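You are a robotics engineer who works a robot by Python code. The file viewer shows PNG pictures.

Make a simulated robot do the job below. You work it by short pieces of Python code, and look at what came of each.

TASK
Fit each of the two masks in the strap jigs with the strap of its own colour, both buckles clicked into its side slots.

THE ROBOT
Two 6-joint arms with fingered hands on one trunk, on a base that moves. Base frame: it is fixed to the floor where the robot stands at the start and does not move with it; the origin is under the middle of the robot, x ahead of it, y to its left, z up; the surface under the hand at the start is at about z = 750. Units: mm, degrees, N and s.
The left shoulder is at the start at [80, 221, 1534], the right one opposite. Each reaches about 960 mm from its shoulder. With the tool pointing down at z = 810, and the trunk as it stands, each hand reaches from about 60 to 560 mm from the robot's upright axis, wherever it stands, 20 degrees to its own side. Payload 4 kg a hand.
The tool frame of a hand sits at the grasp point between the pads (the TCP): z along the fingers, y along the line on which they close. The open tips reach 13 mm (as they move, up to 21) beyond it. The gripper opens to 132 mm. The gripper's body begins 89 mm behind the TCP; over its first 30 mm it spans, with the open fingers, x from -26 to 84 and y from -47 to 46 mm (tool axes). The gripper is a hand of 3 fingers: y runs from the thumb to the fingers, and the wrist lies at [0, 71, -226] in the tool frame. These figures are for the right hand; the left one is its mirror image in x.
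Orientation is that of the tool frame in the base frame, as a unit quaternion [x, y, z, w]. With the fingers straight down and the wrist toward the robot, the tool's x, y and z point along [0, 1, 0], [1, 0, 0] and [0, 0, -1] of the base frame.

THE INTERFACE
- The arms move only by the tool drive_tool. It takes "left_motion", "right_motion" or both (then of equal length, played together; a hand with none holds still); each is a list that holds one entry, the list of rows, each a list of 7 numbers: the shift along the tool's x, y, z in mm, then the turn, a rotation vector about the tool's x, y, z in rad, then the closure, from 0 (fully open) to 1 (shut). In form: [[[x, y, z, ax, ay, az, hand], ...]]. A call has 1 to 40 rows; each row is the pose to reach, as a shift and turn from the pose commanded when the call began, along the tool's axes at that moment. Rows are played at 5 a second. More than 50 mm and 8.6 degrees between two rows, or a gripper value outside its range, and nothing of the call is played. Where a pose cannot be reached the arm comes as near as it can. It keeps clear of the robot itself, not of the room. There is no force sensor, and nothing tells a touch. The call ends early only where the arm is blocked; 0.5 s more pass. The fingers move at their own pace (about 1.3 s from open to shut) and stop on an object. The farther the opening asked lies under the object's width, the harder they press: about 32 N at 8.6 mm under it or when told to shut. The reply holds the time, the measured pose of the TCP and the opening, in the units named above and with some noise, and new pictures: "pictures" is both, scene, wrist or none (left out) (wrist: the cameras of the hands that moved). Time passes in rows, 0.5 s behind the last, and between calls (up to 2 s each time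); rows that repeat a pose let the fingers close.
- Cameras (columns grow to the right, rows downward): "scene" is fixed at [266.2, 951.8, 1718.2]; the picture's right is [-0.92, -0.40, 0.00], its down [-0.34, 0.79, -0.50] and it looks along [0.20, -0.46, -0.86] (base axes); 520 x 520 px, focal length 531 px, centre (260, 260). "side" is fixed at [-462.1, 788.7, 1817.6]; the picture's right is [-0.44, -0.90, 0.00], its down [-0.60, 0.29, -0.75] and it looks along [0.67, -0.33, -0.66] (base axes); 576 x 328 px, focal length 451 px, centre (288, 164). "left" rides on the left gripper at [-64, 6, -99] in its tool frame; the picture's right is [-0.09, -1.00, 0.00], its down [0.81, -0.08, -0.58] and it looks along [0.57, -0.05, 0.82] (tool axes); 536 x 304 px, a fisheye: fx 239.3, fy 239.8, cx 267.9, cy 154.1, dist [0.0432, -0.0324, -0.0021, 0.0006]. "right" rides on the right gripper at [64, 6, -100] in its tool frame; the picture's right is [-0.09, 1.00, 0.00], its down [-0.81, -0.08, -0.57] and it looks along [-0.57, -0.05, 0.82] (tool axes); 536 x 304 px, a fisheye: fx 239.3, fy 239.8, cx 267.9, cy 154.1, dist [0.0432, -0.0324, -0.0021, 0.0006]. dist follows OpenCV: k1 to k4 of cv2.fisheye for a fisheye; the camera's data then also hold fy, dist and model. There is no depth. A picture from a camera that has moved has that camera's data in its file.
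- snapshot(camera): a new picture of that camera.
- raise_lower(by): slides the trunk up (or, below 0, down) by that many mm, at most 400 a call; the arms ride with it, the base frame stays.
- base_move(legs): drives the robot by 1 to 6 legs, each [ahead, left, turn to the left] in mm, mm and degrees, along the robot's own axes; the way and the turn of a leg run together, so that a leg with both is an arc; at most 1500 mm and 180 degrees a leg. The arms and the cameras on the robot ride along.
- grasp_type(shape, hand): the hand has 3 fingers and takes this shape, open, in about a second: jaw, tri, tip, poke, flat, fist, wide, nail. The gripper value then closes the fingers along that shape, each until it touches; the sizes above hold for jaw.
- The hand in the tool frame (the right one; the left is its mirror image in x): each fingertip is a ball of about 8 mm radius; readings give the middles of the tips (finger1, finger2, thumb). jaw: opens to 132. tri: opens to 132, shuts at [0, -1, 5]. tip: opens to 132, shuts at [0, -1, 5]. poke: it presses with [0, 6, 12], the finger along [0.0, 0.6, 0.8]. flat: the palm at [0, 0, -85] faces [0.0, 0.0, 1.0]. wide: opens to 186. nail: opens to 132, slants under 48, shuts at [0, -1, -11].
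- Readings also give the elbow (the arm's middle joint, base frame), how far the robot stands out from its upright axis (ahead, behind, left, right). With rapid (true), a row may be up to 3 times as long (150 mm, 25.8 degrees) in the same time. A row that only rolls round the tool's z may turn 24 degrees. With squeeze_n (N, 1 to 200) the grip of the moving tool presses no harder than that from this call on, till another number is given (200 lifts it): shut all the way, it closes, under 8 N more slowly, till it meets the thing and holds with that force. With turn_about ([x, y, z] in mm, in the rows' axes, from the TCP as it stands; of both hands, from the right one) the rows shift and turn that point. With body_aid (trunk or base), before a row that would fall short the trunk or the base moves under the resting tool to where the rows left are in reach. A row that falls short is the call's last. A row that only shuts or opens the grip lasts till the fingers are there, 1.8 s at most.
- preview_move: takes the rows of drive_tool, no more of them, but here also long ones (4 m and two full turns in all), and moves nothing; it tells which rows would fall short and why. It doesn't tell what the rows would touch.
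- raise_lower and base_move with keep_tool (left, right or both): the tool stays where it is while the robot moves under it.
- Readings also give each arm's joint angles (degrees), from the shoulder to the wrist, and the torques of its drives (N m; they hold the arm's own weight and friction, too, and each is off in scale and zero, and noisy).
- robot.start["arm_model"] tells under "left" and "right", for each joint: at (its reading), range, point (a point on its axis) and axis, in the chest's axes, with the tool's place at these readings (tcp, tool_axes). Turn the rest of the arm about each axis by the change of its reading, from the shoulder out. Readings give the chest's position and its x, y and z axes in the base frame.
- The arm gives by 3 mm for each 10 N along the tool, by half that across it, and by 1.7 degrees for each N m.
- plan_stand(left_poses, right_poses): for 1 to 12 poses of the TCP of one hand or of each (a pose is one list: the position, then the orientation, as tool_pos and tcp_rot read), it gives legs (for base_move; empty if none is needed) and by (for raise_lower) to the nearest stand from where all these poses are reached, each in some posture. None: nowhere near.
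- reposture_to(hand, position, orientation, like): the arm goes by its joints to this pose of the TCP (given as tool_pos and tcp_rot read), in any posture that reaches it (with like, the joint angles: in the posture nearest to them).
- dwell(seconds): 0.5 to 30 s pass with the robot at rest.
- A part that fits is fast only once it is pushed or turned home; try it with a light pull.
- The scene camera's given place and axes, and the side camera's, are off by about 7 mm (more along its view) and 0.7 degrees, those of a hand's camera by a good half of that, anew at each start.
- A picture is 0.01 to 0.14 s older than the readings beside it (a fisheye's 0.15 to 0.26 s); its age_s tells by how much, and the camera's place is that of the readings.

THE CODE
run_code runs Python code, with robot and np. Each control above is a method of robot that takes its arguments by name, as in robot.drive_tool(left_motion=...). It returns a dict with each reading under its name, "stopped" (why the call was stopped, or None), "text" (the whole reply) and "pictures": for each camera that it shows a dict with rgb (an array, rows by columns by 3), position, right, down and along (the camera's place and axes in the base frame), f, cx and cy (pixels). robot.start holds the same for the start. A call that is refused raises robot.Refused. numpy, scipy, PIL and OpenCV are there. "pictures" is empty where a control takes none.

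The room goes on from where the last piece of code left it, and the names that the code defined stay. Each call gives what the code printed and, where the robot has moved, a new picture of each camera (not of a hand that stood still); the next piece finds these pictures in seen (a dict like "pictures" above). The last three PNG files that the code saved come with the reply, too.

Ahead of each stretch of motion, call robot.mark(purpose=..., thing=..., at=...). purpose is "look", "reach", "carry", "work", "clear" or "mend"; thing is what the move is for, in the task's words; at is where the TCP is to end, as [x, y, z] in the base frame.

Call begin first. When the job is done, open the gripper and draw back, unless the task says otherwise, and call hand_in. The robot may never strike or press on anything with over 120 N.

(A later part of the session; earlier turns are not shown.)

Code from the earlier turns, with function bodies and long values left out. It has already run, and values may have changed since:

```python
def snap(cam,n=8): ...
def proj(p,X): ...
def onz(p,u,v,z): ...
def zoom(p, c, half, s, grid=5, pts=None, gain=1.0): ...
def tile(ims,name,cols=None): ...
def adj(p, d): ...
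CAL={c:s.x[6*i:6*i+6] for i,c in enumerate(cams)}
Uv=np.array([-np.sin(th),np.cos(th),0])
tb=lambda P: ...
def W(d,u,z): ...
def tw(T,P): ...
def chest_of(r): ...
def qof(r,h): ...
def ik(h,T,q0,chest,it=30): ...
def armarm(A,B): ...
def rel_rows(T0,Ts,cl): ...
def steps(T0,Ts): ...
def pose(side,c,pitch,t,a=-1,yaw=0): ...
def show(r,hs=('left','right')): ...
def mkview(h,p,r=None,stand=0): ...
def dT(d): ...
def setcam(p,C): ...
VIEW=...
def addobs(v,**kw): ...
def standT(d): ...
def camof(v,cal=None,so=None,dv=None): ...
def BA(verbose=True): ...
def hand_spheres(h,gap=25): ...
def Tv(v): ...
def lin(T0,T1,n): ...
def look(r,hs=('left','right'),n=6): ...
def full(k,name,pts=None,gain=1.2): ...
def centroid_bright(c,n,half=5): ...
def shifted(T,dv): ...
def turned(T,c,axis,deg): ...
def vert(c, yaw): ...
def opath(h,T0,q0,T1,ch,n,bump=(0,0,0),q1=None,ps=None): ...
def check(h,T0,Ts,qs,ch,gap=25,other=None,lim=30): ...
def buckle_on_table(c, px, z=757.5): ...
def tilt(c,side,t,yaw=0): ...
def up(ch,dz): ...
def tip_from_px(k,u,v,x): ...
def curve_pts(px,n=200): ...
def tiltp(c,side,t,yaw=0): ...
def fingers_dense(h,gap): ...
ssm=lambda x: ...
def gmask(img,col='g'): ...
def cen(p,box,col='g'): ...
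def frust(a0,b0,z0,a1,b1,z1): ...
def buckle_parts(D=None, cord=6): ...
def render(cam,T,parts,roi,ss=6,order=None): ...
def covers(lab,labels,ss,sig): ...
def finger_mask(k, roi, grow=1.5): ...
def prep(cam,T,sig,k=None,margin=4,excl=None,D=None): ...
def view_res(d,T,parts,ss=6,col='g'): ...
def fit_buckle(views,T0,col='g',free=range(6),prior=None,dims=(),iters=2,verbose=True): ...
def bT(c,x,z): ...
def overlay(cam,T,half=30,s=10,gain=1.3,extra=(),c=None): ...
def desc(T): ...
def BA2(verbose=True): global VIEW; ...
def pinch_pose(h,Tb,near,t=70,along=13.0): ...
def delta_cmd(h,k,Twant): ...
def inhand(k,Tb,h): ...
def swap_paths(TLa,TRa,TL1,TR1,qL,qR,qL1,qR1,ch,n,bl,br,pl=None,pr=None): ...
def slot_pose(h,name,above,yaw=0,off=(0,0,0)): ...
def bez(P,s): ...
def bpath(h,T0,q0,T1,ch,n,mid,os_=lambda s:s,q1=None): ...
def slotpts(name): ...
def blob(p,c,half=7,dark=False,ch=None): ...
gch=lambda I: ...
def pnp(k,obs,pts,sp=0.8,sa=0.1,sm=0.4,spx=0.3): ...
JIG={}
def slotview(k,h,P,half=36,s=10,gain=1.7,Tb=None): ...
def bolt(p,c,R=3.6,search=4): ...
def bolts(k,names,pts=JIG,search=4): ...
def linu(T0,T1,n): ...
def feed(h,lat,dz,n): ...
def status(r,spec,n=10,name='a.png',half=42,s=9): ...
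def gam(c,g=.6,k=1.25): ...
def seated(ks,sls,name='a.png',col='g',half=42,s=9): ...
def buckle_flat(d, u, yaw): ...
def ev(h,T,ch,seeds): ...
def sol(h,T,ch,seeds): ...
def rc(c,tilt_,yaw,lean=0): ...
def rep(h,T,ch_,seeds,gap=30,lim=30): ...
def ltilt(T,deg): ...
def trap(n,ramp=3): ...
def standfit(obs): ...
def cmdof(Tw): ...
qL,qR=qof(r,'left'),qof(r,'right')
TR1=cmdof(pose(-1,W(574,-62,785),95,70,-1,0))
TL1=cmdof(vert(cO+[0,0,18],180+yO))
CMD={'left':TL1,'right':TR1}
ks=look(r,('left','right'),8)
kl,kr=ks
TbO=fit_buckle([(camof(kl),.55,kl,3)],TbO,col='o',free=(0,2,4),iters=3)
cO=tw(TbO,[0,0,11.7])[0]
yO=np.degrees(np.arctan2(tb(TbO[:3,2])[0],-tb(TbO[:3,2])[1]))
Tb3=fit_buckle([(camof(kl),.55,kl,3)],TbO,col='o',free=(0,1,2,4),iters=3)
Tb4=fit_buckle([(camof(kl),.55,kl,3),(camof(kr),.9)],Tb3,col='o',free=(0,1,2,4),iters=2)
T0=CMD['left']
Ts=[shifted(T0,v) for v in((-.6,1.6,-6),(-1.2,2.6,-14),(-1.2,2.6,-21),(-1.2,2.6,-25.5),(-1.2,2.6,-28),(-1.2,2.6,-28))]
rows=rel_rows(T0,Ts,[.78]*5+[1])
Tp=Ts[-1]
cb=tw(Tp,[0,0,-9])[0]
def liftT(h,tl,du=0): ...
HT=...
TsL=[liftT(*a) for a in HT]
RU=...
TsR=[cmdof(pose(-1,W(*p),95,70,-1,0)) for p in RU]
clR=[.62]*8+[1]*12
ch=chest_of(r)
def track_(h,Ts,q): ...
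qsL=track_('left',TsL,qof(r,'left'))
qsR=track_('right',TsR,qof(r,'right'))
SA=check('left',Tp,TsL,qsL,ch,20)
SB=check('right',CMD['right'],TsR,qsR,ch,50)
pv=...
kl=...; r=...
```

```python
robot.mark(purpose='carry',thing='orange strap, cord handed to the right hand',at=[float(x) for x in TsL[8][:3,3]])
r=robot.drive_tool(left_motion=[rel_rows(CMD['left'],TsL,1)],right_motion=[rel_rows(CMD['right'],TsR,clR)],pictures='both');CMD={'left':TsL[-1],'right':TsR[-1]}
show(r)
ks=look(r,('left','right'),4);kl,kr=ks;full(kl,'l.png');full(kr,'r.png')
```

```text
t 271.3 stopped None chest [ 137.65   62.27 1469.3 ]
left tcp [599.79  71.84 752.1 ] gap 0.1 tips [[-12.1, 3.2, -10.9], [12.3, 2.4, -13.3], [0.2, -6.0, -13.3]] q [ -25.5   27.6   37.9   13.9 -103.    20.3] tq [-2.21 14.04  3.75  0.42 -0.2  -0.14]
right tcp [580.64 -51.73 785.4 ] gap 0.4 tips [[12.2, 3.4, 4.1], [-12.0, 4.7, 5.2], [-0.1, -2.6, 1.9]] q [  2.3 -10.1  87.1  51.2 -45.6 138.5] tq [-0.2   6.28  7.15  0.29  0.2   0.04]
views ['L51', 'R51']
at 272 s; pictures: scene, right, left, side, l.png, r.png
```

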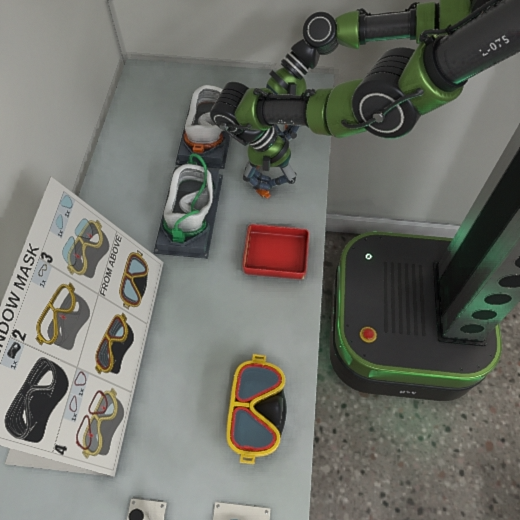

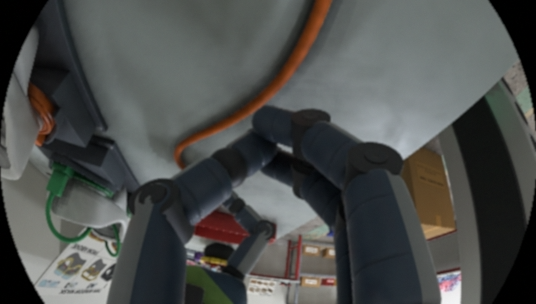

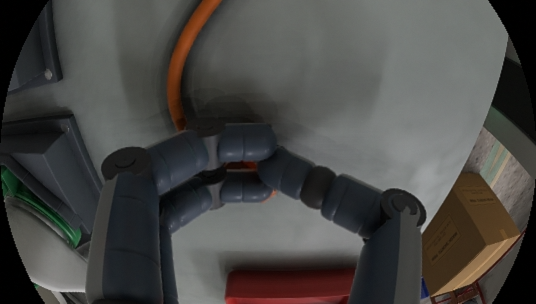

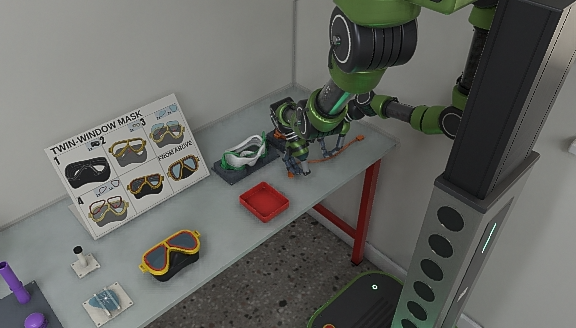

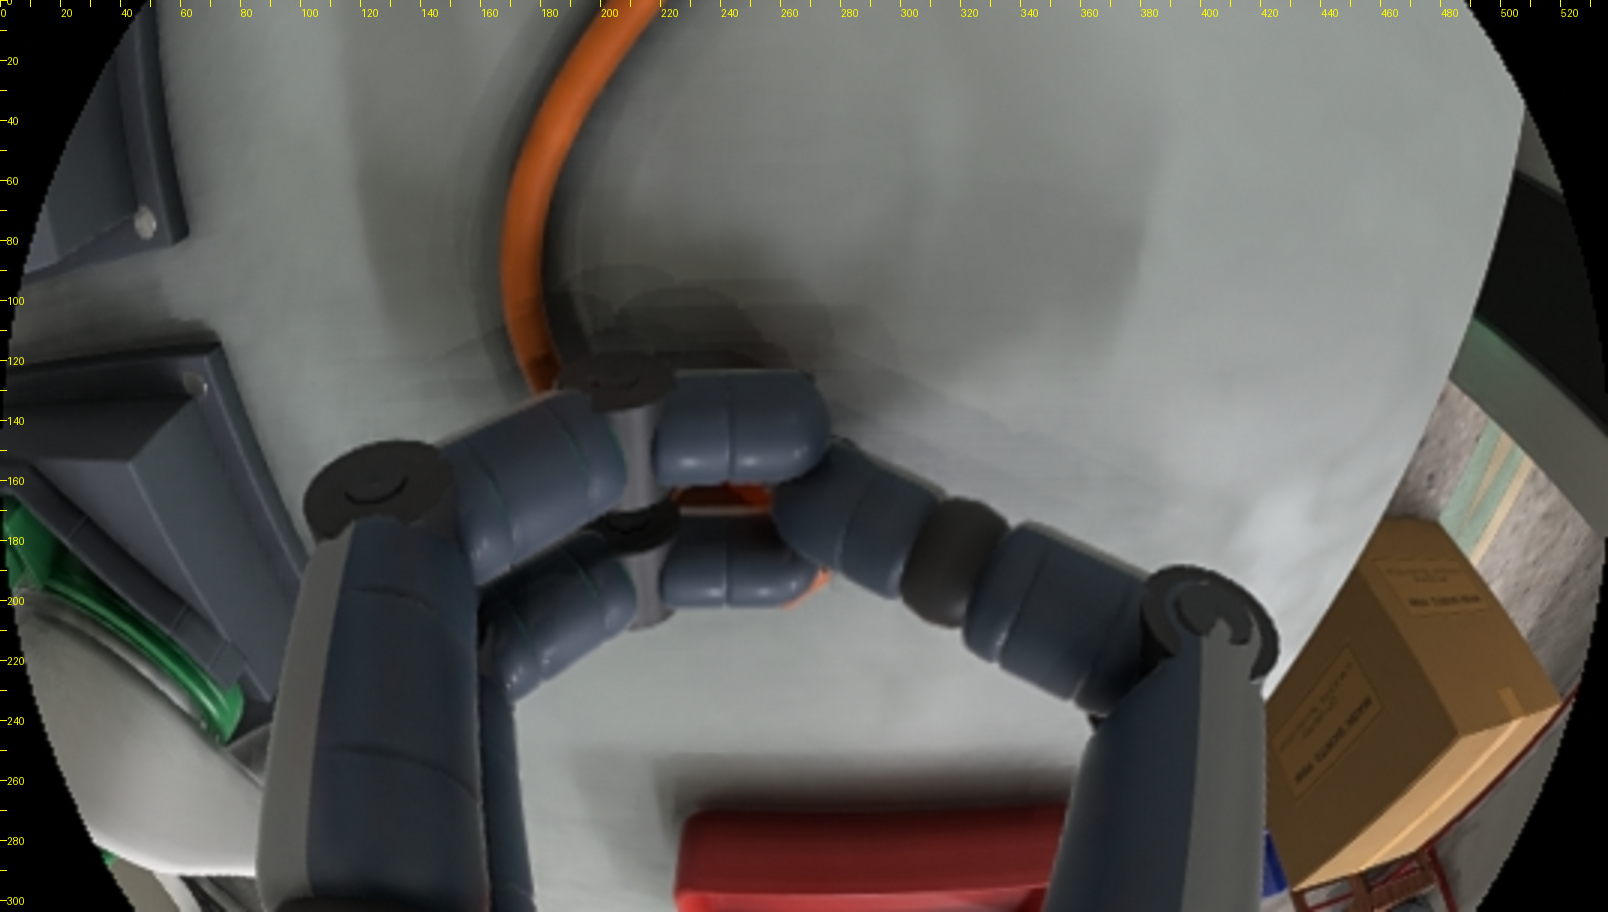

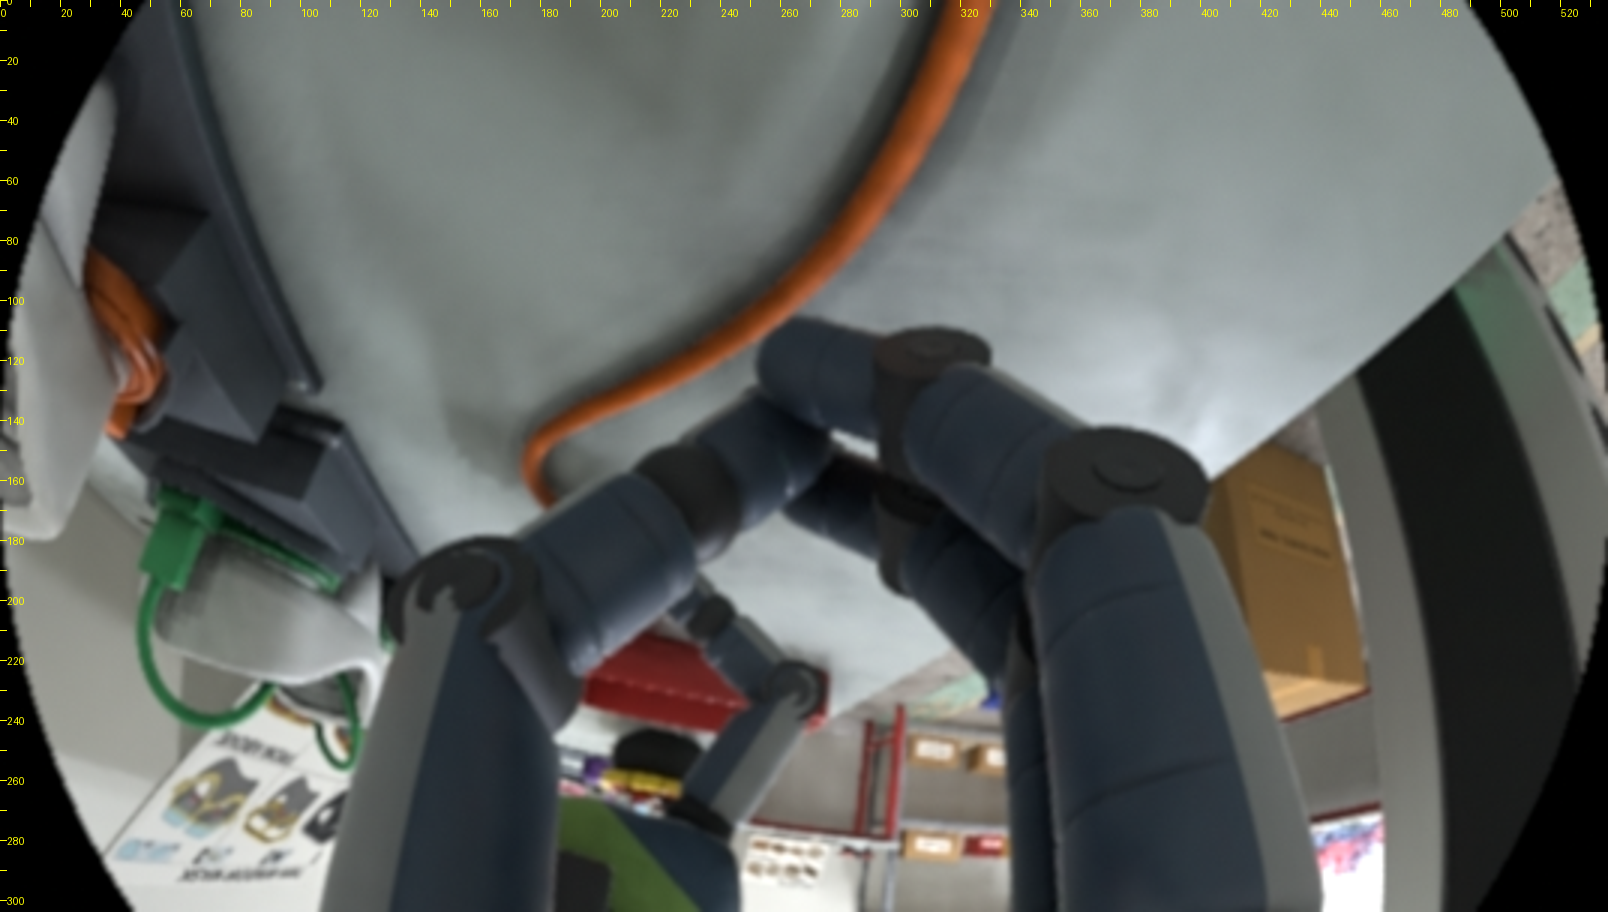

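```python
sc=snap('scene',10);scc=adj(sc,CAL['scene']);sd=snap('side',10);sdc=adj(sd,CAL['side'])
tile([zoom(scc,(268,180),28,14,gain=1.3),zoom(sdc,(330,155),(45,28),9,gain=1.3)],'a.png')
# how did the buckle sit in the nails?
Tb5=fit_buckle([(camof('L50'),.55,'L50',2)],Tb4,col='o',iters=3);print(tb(tw(Tb5,[0,0,11.7])[0]));inhand('L50',Tb5,'left');print(tb(tw(Tv('L50'),VIEW['L50']['tips'])))
print('far buckle',tb(onz(sdc,359,137.5,756)))
print([tb(onz(camof(kr),u,v,753.7)).round()[:2].tolist() for u,v in((324,2),(305,45),(280,82),(250,107),(215,127),(185,142),(177,155),(182,167))])
print([tb(onz(camof(kl),u,v,753.7)).round()[:2].tolist() for u,v in((209,2),(187,35),(175,70),(174,100),(181,128),(240,165),(268,195))])
```

```text
rms 1.49 sd [0.04 0.32 0.26 0.11 0.05 0.14] {}
[599.79  75.34 753.62]
tips in buckle frame (x across, y thickness, z along): [[16.8, 4.5, 24.1], [16.9, 3.8, 0.2], [-16.4, 7.4, 12.2]] at contact [[17.6, -11.5, 0.2], [-15.4, -9.9, 12.3]]
[[615.74  61.93 758.13]
 [617.35  85.78 757.61]
 [583.32  75.79 760.93]]
far buckle [ 582.07 -242.13  756.  ]
[[578.0, -114.0], [578.0, -92.0], [582.0, -66.0], [593.0, -41.0], [612.0, -12.0], [635.0, 17.0], [644.0, 44.0], [640.0, 67.0]]
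[[623.0, 6.0], [633.0, 18.0], [640.0, 33.0], [642.0, 47.0], [641.0, 61.0], [613.0, 82.0], [599.0, 103.0]]
at 277 s; pictures: a.png
```

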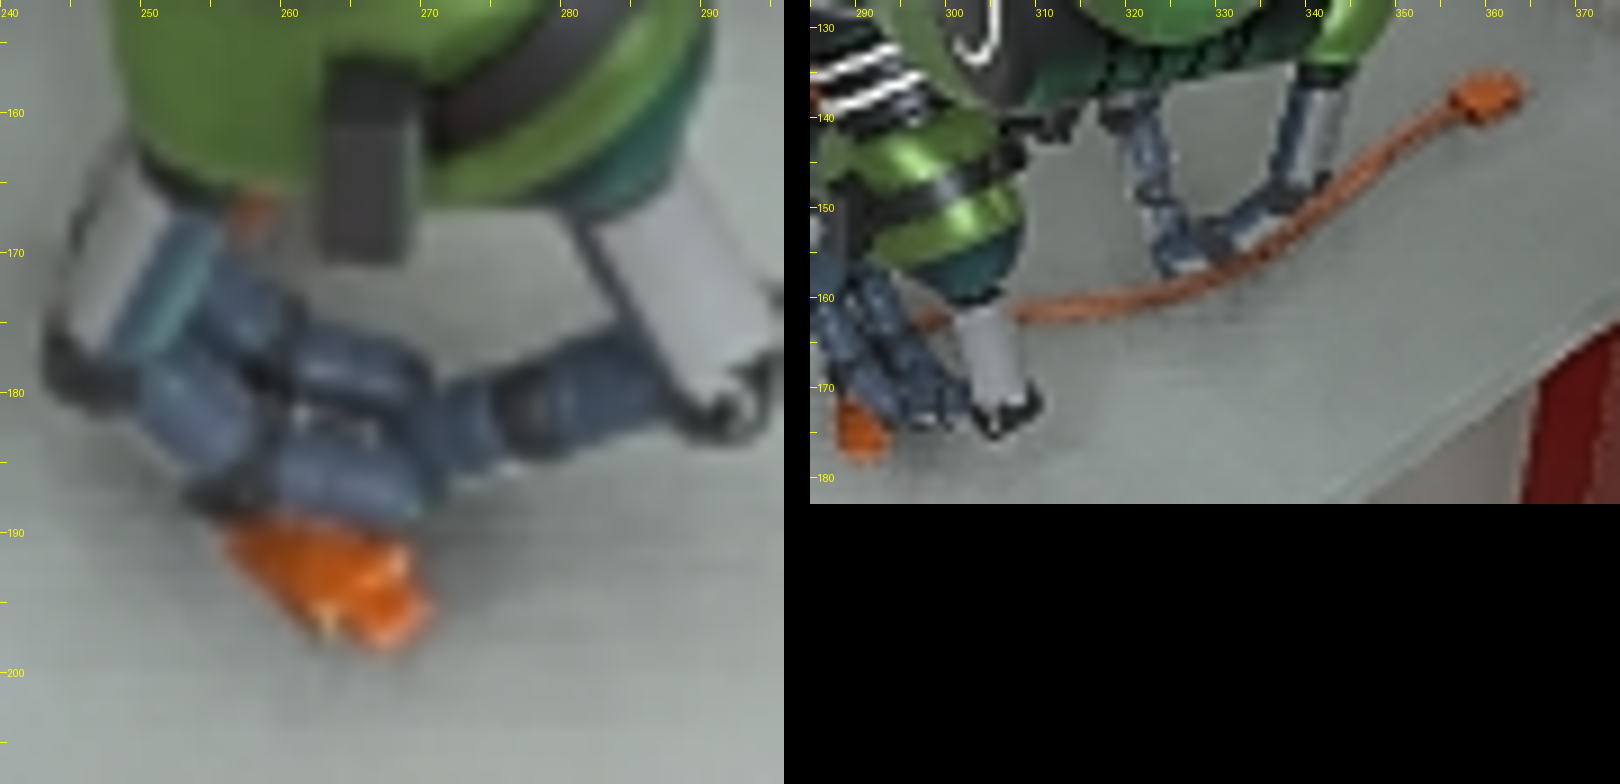

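```python
ch=chest_of(r);qL,qR=qof(r,'left'),qof(r,'right')
for y in(-132,48):
    for p in((613,88,745),(613,88,775),(613,140,822),(613,140,850)):
        q,S=rep('left',cmdof(vert(W(*p),y)),ch,[qL,[0,20,50,0,-60,-100],[0,20,50,0,-60,80]],20)
TLa=shifted(CMD['left'],(0,0,14));TL1=cmdof(vert(W(613,88,776),-132))
TsL=[shifted(CMD['left'],(0,0,6)),TLa]+linu(TLa,TL1,6)
qsL=track_('left',TsL,qL);SA=check('left',CMD['left'],TsL,qsL,ch,28)
TR1=cmdof(pose(-1,W(606,-20,785),95,70,-1,0));TsR=[CMD['right']]*2+lin(CMD['right'],TR1,6)
qsR=track_('right',TsR,qR);SB=check('right',CMD['right'],TsR,qsR,ch,50);print([round(armarm(a,b)) for a,b in zip(SA,SB)])
```

```text
left [611.  87. 745.] [-18.  20.  48.  36. -88.  58.] m27 {'table': (-8.0, 0)}
left [611.  87. 775.] [-18.  17.  58.  36. -94.  62.] m21 {'table': (12.5, 0)}
left [612. 139. 822.] [ -12.   12.   73.   35. -105.   63.] m10 {}
left [612. 139. 850.] [ -12.   12.   79.   36. -110.   66.] m5 {}
left [611.  87. 745.] [-35.  12.  60. -42. -72. -83.] m43 {'table': (-8.0, 0)}
left [611.  87. 775.] [-35.  10.  68. -41. -77. -88.] m38 {'table': (12.5, 10)}
left [612. 139. 822.] [-29.   4.  84. -39. -80. -99.] m35 {}
left [612. 139. 850.] [ -29.    3.   89.  -39.  -84. -102.] m31 {}
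left steps [8.  8.5] joint margin 9.5 j7max 62.0 {'table': (-8.0, 0)} 
right steps [8. 0.] joint margin 28.9 j7max 143.0 {'table': (12.7, 0)} 
[43, 47, 45, 44, 44, 47, 52, 60]
at 277 s; pictures: none, as the robot has not moved
```

```python
TsL=[shifted(CMD['left'],(0,0,6)),TLa]+linu(TLa,TL1,7)
TsR=[CMD['right']]*2+lin(CMD['right'],TR1,7)
robot.mark(purpose='mend',thing='near buckle of the orange strap, picked again',at=[float(x) for x in TL1[:3,3]])
r=robot.drive_tool(left_motion=[rel_rows(CMD['left'],TsL,[1,1,.9,.82,.78,.78,.78,.78,.78])],right_motion=[rel_rows(CMD['right'],TsR,[1,1,.9,.8,.7,.62,.62,.62,.62])]);CMD={'left':TL1,'right':TR1}
show(r)
ks=look(r,('left','right'),8);kl,kr=ks
full(kl,'l.png');full(kr,'r.png')
```

```text
t 280.1 stopped None chest [ 137.16   60.33 1469.5 ]
left tcp [613.48  86.29 775.9 ] gap 28.9 tips [[-12.3, 23.2, -10.3], [11.5, 22.7, -11.5], [0.0, -23.5, -12.2]] q [-18.   16.7  59.5  35.9 -94.4  62.5] tq [ 0.23 15.76  7.02  0.47 -0.17 -0.08]
right tcp [603.36 -27.17 787.5 ] gap 49.6 tips [[12.0, 33.4, 4.5], [-12.0, 32.8, 5.1], [0.2, -33.7, 4.5]] q [ -2.3  -6.5  84.   48.8 -42.4 143.2] tq [-0.38  6.72  7.55  0.33  0.31  0.02]
views ['L52', 'R52']
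at 280 s; pictures: scene, right, left, side, l.png, r.png
```

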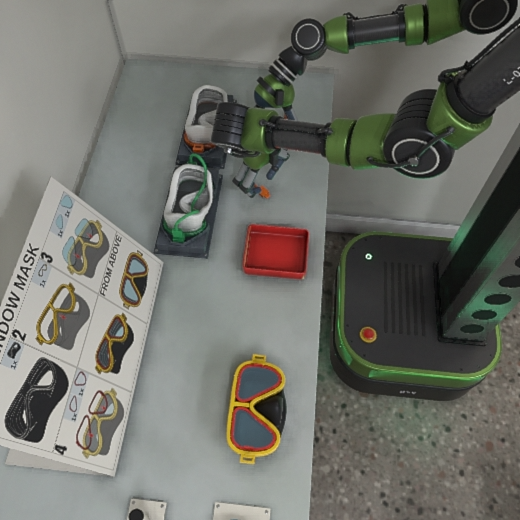

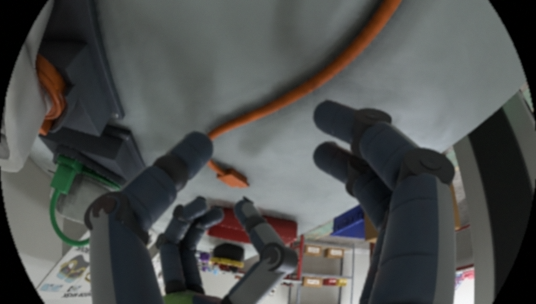

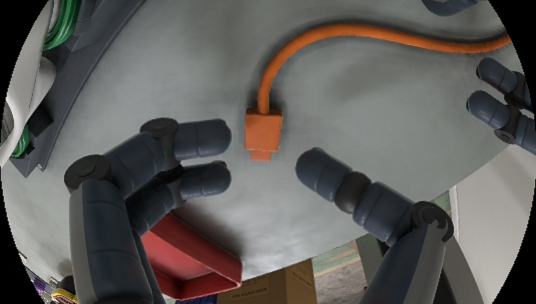

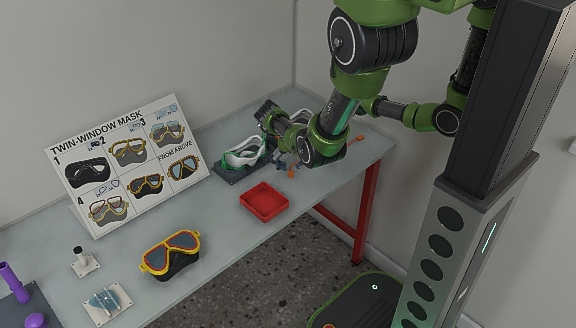

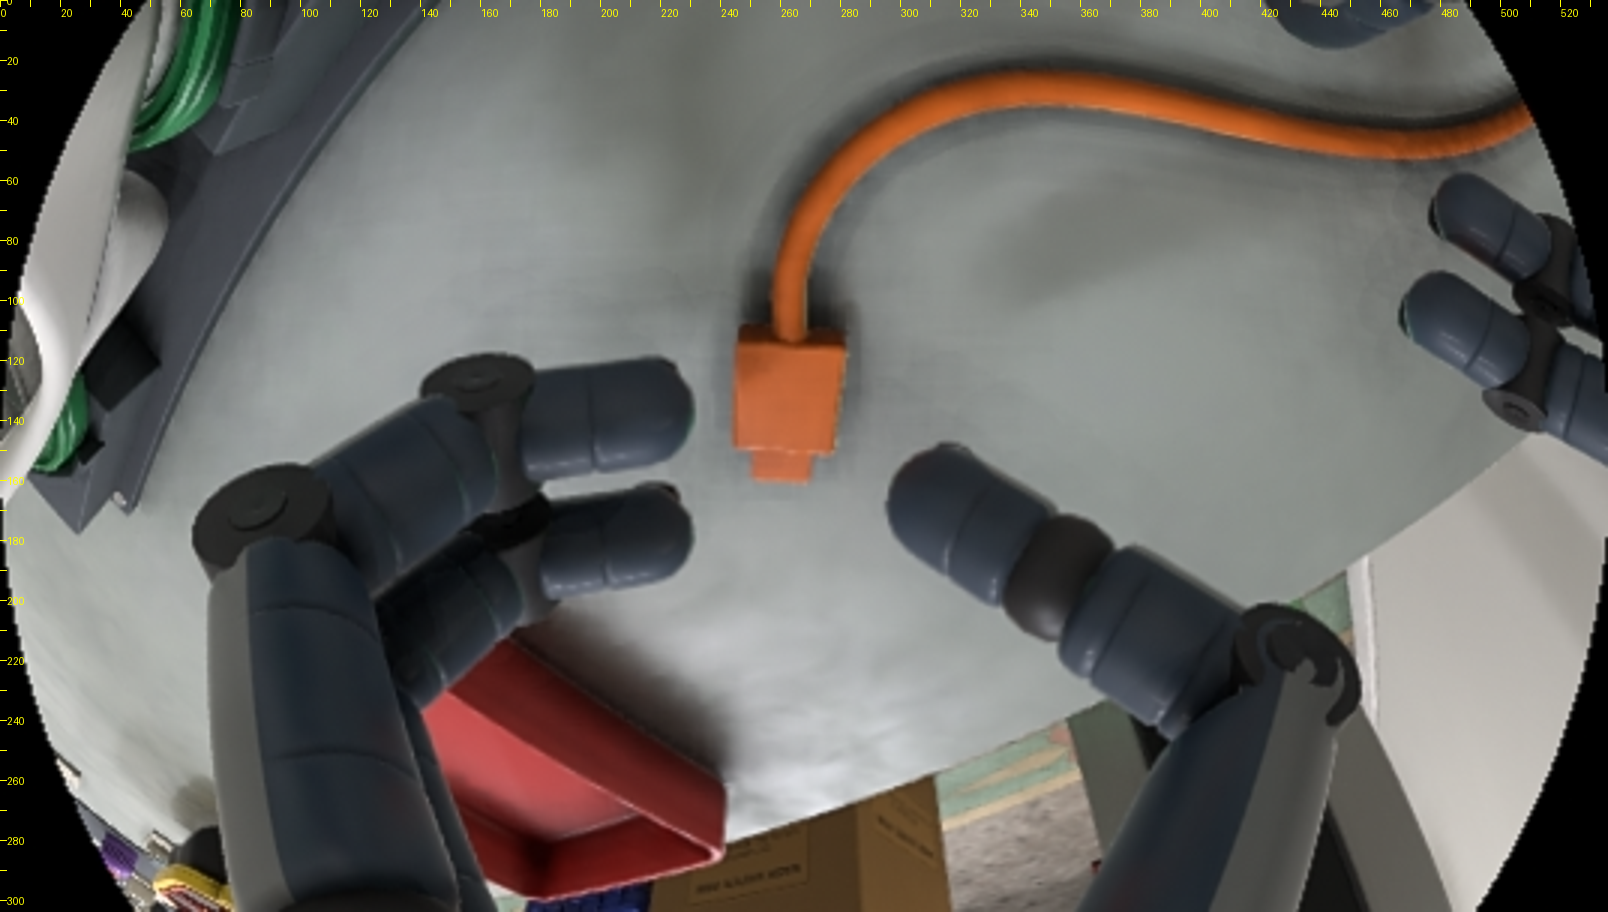

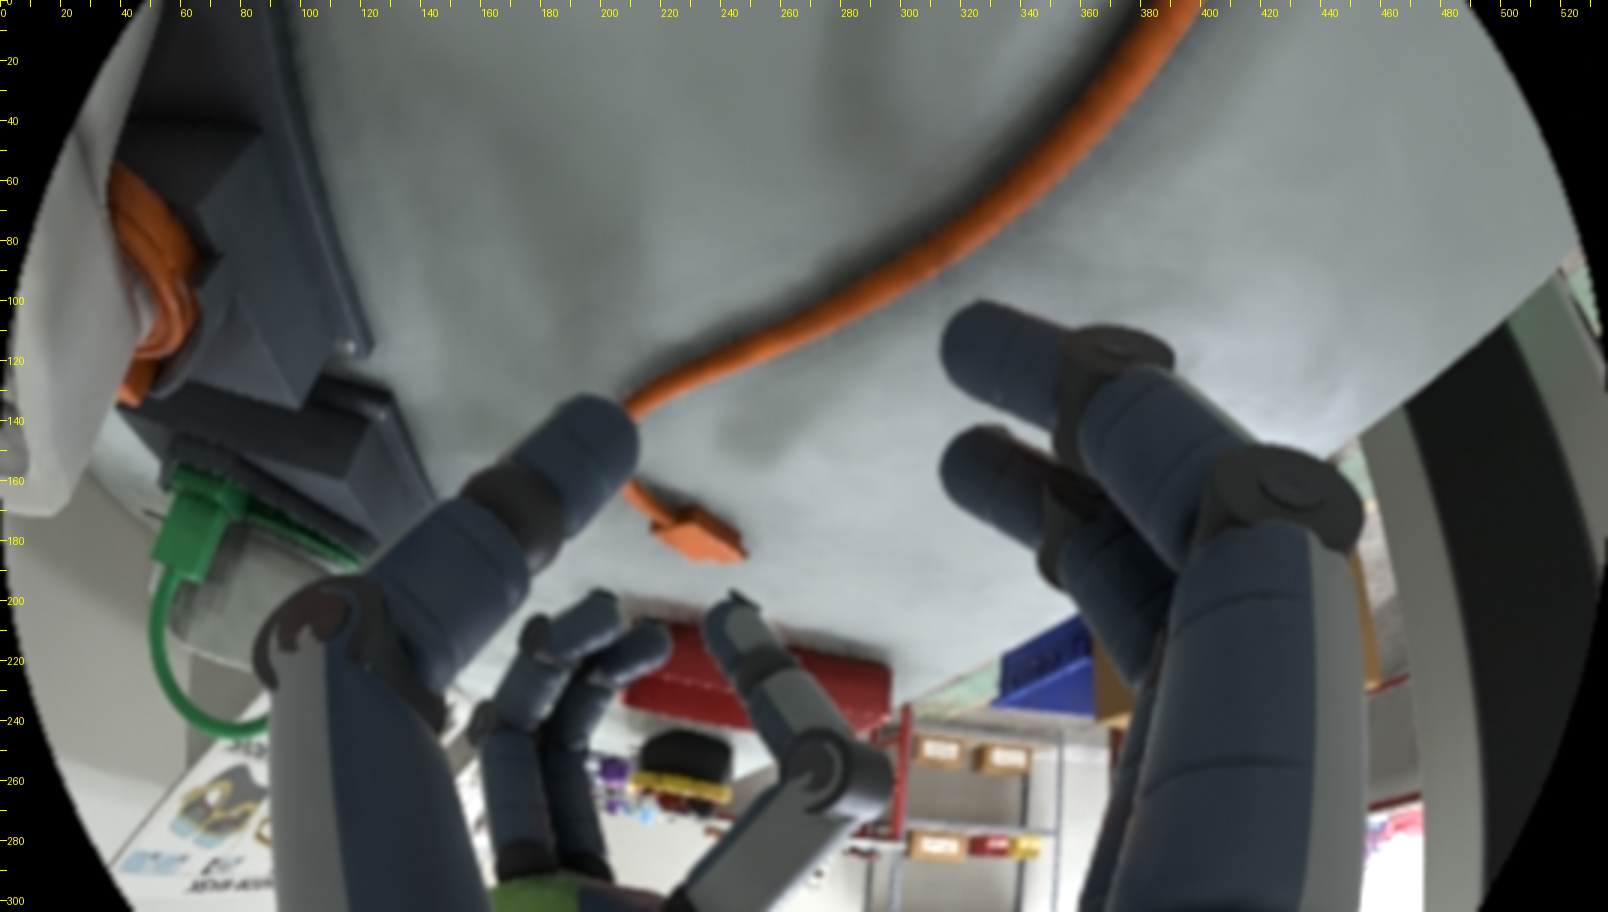

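```python
TbO=fit_buckle([(camof(kl),.55,kl,3)],buckle_flat(615,87,48),col='o',free=(0,2,4),iters=4)
TbO=fit_buckle([(camof(kl),.55,kl,3)],TbO,col='o',free=(0,1,2,4),iters=2);cO=tw(TbO,[0,0,11.7])[0];yO=np.degrees(np.arctan2(tb(TbO[:3,2])[0],-tb(TbO[:3,2])[1]));print(tb(cO),yO)
inhand(kl,TbO,'left');print(tb(tw(Tv(kl),VIEW[kl]['tips'])))
overlay(camof(kl),TbO,40,10).save('a.png')
Tw=vert(cO,yO-180);Tw[:3,3]+=Tw[:3,1]*.6-Tw[:3,0]*.5;Tw[2,3]=745.0
Tp=delta_cmd('left',kl,Tw);print(tb(Tp[:3,3]),steps(CMD['left'],[Tp]))
ch=chest_of(r);qL,qR=qof(r,'left'),qof(r,'right')
Th=shifted(Tp,(0,0,16));Ts=lin(CMD['left'],Th,2)+[shifted(Tp,(0,0,z)) for z in(8,3,0,0)]
HU=[(8,0),(16,1),(24,4),(32,9),(40,16),(48,24),(56,32),(64,40),(72,47),(79,52),(84,55),(84,55),(84,55),(84,55)]
TsL=[shifted(Tp,(-u*.05,u,h)) for h,u in HU]
RU=[(606,-19,783),(607,-17,780),(609,-13,778),(611,-7,776),(613,0,774),(615,9,773),(616,19,772.5),(616,29,772),(616,39,772),(616,47,772),(616,51,772),(616,52,772),(616,52,772),(616,52,772)]
TsR=[cmdof(pose(-1,W(*p),95,70,-1,0)) for p in RU];clR=[.62]*11+[1]*3
qsL=track_('left',TsL,qL);qsR=track_('right',TsR,qR)
SA=check('left',Tp,TsL,qsL,ch,20);SB=check('right',CMD['right'],TsR,qsR,ch,50);print([round(armarm(a,b)) for a,b in zip(SA,SB)])
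pv=robot.preview_move(left_motion=[rel_rows(CMD['left'],Ts+TsL,[.78]*5+[1]*15)],right_motion=[rel_rows(CMD['right'],[CMD['right']]*6+TsR,[.62]*6+clR)]);print(pv['text'][:500])
```

```text
rms 1.19 sd [0.02 0.04 0.03] {}
rms 1.19 sd [0.02 0.18 0.12 0.03] {}
[613.7   89.84 754.2 ] 48.42270656782475
tips in buckle frame (x across, y thickness, z along): [[22.4, 31.9, 26.5], [22.2, 33.1, 2.7], [-24.1, 33.8, 13.7]] at contact [[15.7, 16.2, 2.0], [-17.5, 17.3, 13.7]]
[[639.63  96.84 786.06]
 [621.65 112.43 787.34]
 [599.18  70.46 787.99]]
[611.    88.57 745.26] (np.float64(30.86959116556835), np.float64(0.6015752157807855))
left steps [11.3  0. ] joint margin 8.2 j7max 63.0 {'table': (-8.0, 0)} 
right steps [10.1  0. ] joint margin 18.4 j7max 154.0 {'table': (1.7, 0)} 
[54, 57, 60, 64, 70, 72, 71, 72, 71, 71, 73, 72, 72, 72]
every row is in reach
left fingertips at the last pose, as now bent (base frame): [[563.0, 331.0, 840.0], [541.0, 341.0, 840.0], [532.0, 293.0, 842.0]]
right fingertips at the last pose, as now bent (base frame): [[557.0, 194.0, 760.0], [542.0, 211.0, 769.0], [603.0, 242.0, 776.0]]
at 280 s; pictures: scene, side, a.png
```

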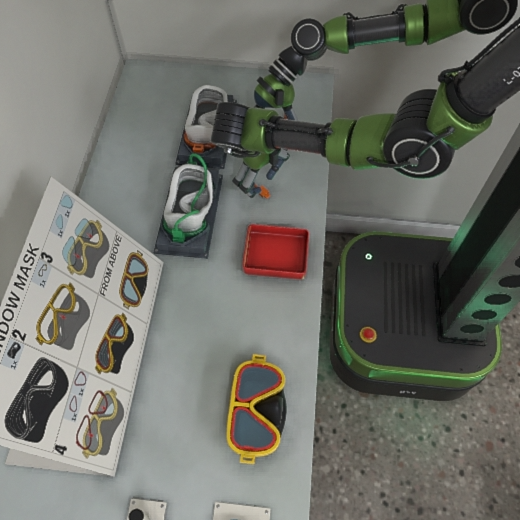

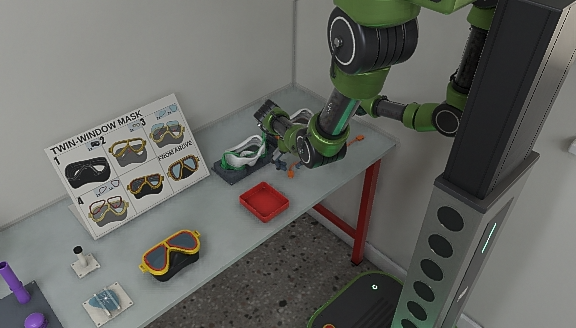

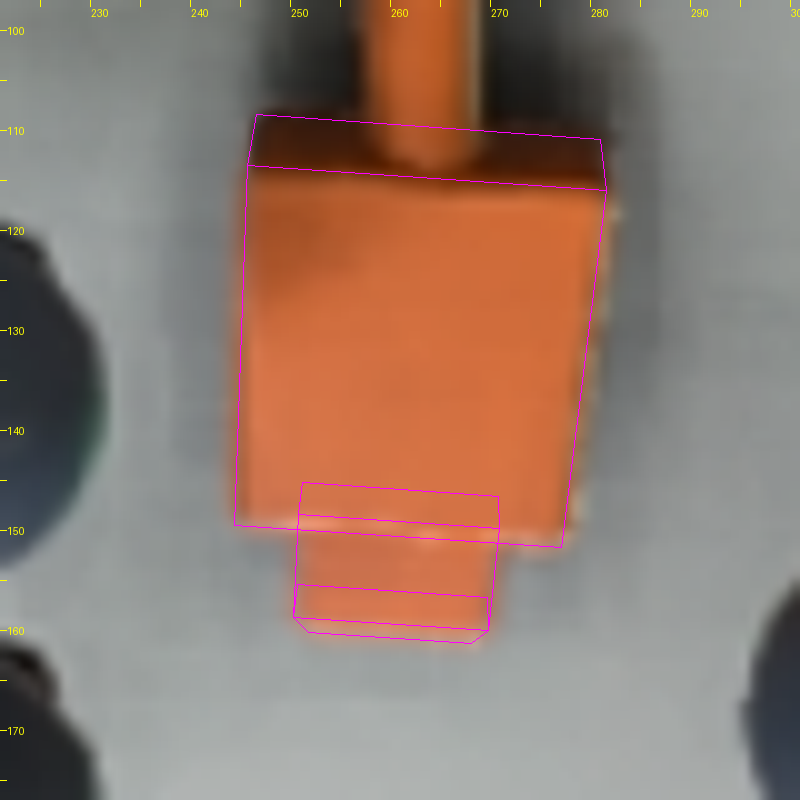

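```python
RU=[(606,-19,783),(607,-16,780),(609,-11,778),(611,-4,776),(613,5,774),(615,15,773),(616,26,772.5),(616,37,772),(616,48,772),(616,56,772),(616,60,772),(616,61,772),(616,61,772),(616,61,772)]
TsR=[cmdof(pose(-1,W(*p),95,70,-1,0)) for p in RU]
r=robot.drive_tool(left_motion=[rel_rows(CMD['left'],Ts,[.78]*5+[1])],squeeze_n=5,pictures='wrist');CMD['left']=Tp;show(r,('left',));p0=r['pictures']['left']
if 12<r['left_finger_gap']<19:
    robot.mark(purpose='carry',thing='orange strap, cord handed to the right hand',at=[float(x) for x in TsL[-1][:3,3]])
    r=robot.drive_tool(left_motion=[rel_rows(CMD['left'],TsL,1)],right_motion=[rel_rows(CMD['right'],TsR,clR)],pictures='both');CMD={'left':TsL[-1],'right':TsR[-1]}
    show(r)
    tile([zoom(p0,(268,152),(110,70),6,grid=10,gain=1.3),zoom(r['pictures']['left'],(268,152),(110,70),6,grid=10,gain=1.3)],'a.png',1)
```

```text
t 282.3 stopped None chest [ 137.39   61.1  1469.  ]
left tcp [613.06  89.03 746.8 ] gap 16.5 tips [[-11.6, 14.6, -10.3], [12.3, 16.1, -10.4], [0.3, -17.6, -11.5]] q [-17.4  19.   50.7  36.4 -89.3  58.4] tq [-0.73 14.16  5.11 -0.37  0.19 -0.02]
t 288.5 stopped None chest [ 137.85   61.9  1469.4 ]
left tcp [610.91 144.24 829.9 ] gap 12.2 tips [[-12.5, 11.8, -11.3], [11.8, 13.6, -11.6], [0.1, -13.8, -14.0]] q [ -10.9   11.1   76.4   35.6 -107.3   63.7] tq [-1.34 14.57  7.05  0.5  -0.12  0.  ]
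right tcp [615.64  51.45 774.7 ] gap 0.0 tips [[11.1, 2.4, 5.8], [-12.4, 1.6, 5.1], [0.0, -1.5, 3.3]] q [-15.6  -2.2  77.3  42.1 -31.5 155.4] tq [-0.18  8.57  7.44  0.24  0.49  0.04]
at 289 s; pictures: scene, right, left, side, a.png
```

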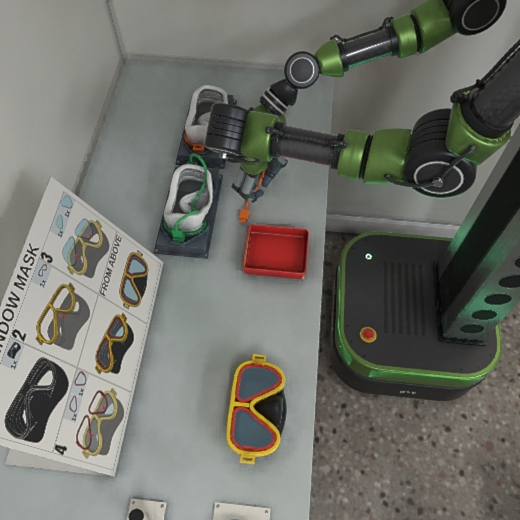

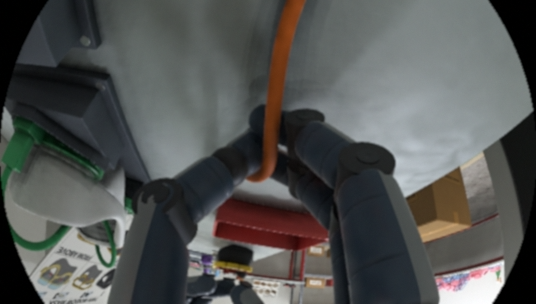

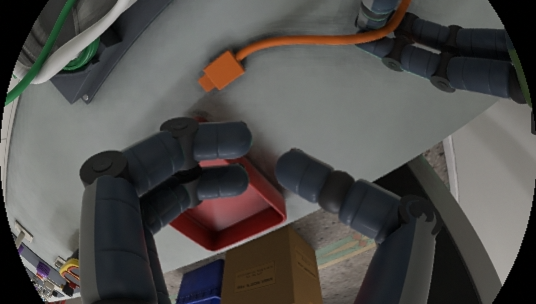

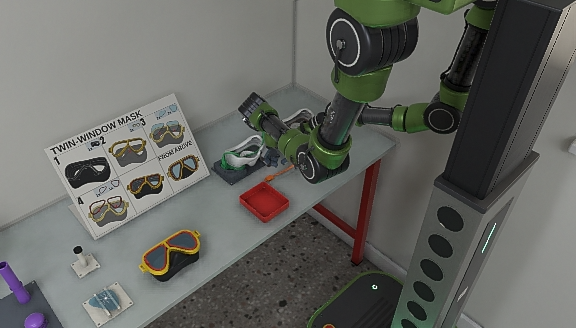

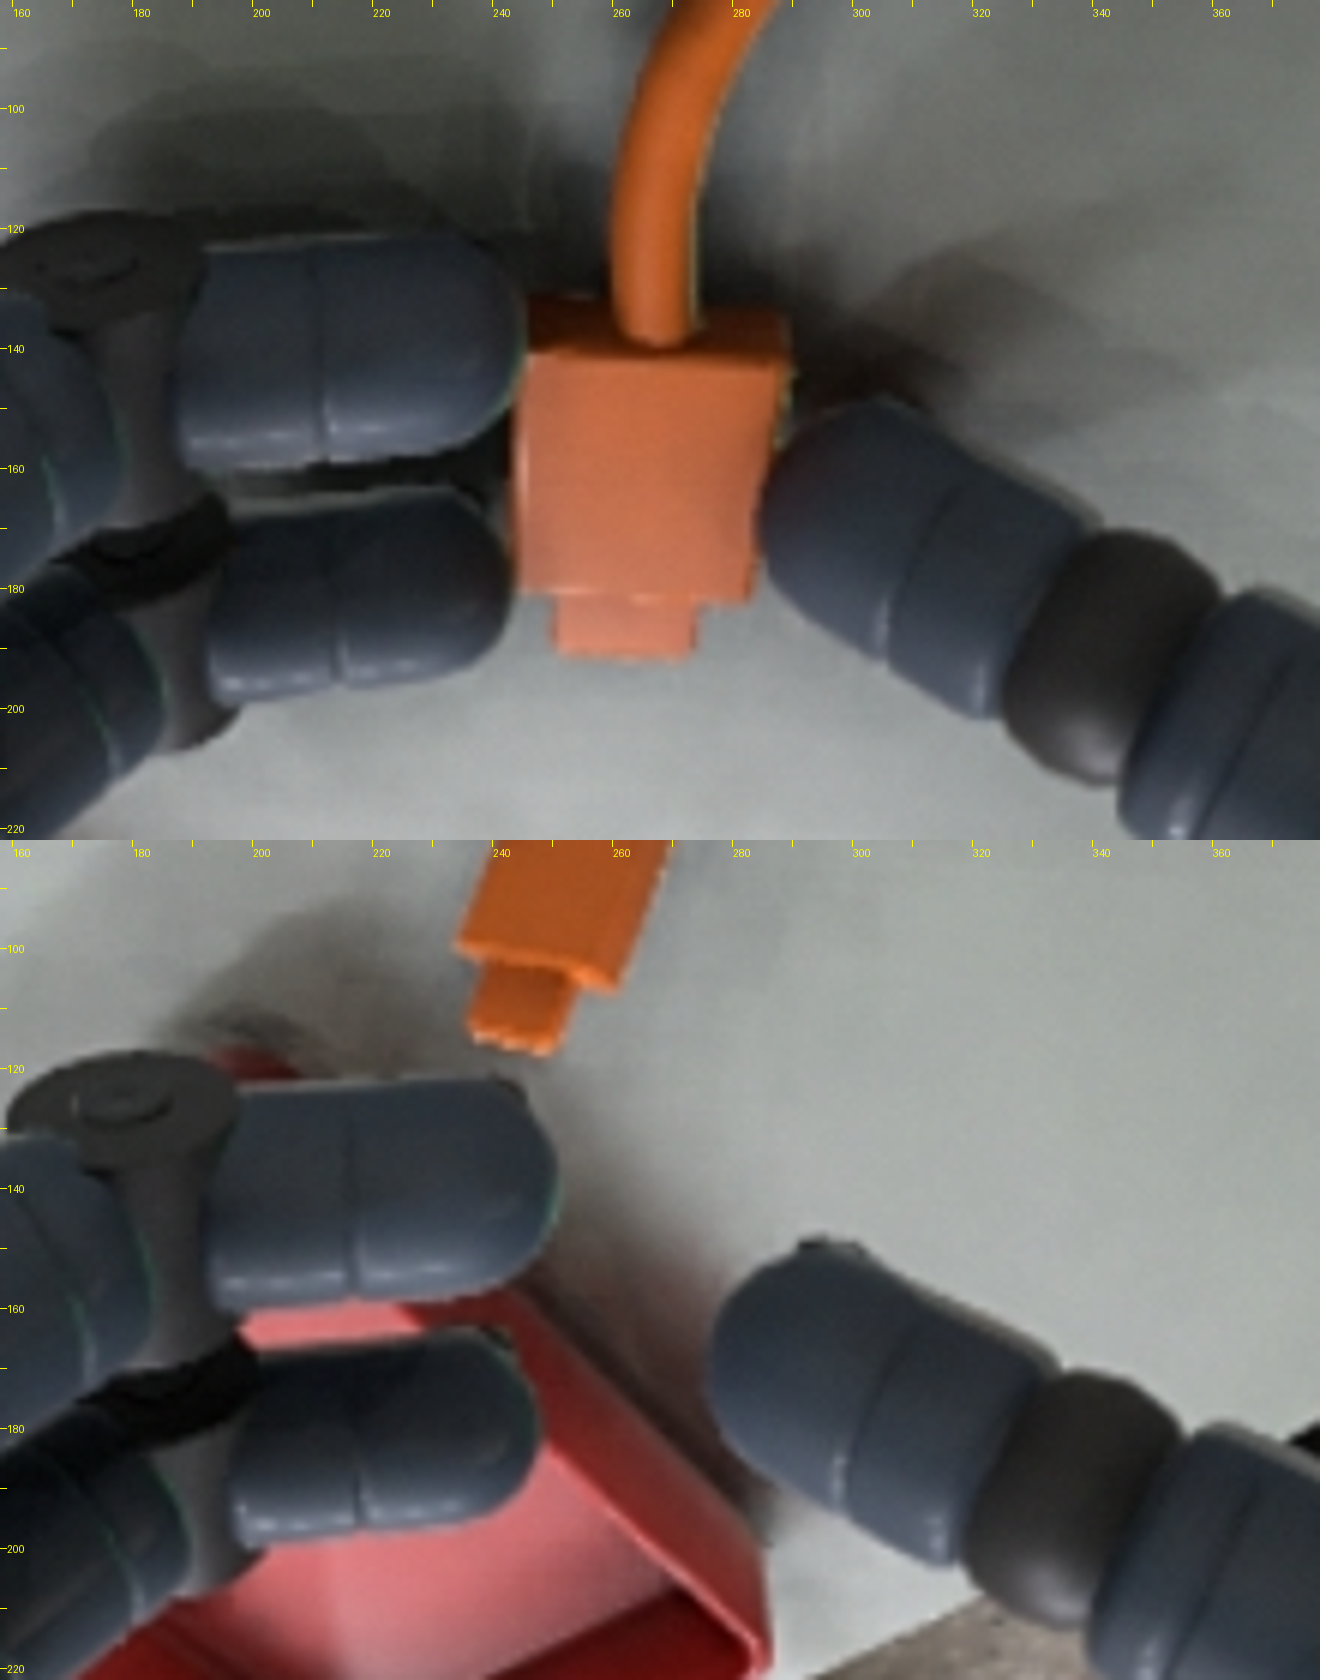

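```python
ks=look(r,('left','right'),6);kl,kr=ks
full(kl,'l.png');full(kr,'r.png')
print(tb(onz(camof(kl),222,71,756)),tb(onz(camof(kl),238,56,754)),tb(onz(camof(kl),206,83,754)))
print(r['text'])
```

```text
views ['L53', 'R53']
[645.79 158.77 756.  ] [647.   142.91 754.  ] [646.19 175.25 754.  ]
time_s: 288.5
left_tool_pos: [542.6, 315.6, 829.9]
left_tcp_rot: [0.215, 0.977, -0.003, 0.001]
left_finger_gap: 12.2
left_shape: nail
left_fingertips: [[-12.5, 11.8, -11.3], [11.8, 13.6, -11.6], [0.1, -13.8, -14.0]]
left_joint angles: [-10.9, 11.1, 0.0, 76.4, 35.6, -107.3, 63.7]
left_joint torques: [-1.34, 14.57, 1.9, 7.05, 0.5, -0.12, 0.0]
left_elbow: [232.6, 345.9, 1108.9]
right_tool_pos: [574.1, 228.2, 774.7]
right_tcp_rot: [0.878, -0.428, -0.145, -0.16]
right_finger_gap: 0.0
right_shape: tip
right_fingertips: [[11.1, 2.4, 5.8], [-12.4, 1.6, 5.1], [0.0, -1.5, 3.3]]
right_joint angles: [-15.6, -2.2, 0.0, 77.3, 42.1, -31.5, 155.4]
right_joint torques: [-0.18, 8.57, 1.35, 7.44, 0.24, 0.49, 0.04]
right_elbow: [270.7, -77.1, 1091.1]
left joints allow a turn about the tool's z of: [10.0, -100.0]
right joints allow a turn about the tool's z of: [0.0, -340.0]
trunk travel left (down, up): [-722.0, 118.0]
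robot x, y, heading: [110.5, 96.2, 17.0]
stands out: [580.0, 290.0, 305.0, 309.0]
chest position: [113.9, 99.3, 1469.4]
chest axes: [[0.9564, 0.2919, -0.002], [-0.2919, 0.9564, 0.0], [0.0019, 0.0006, 1.0]]
at 289 s; pictures: l.png, r.png
```

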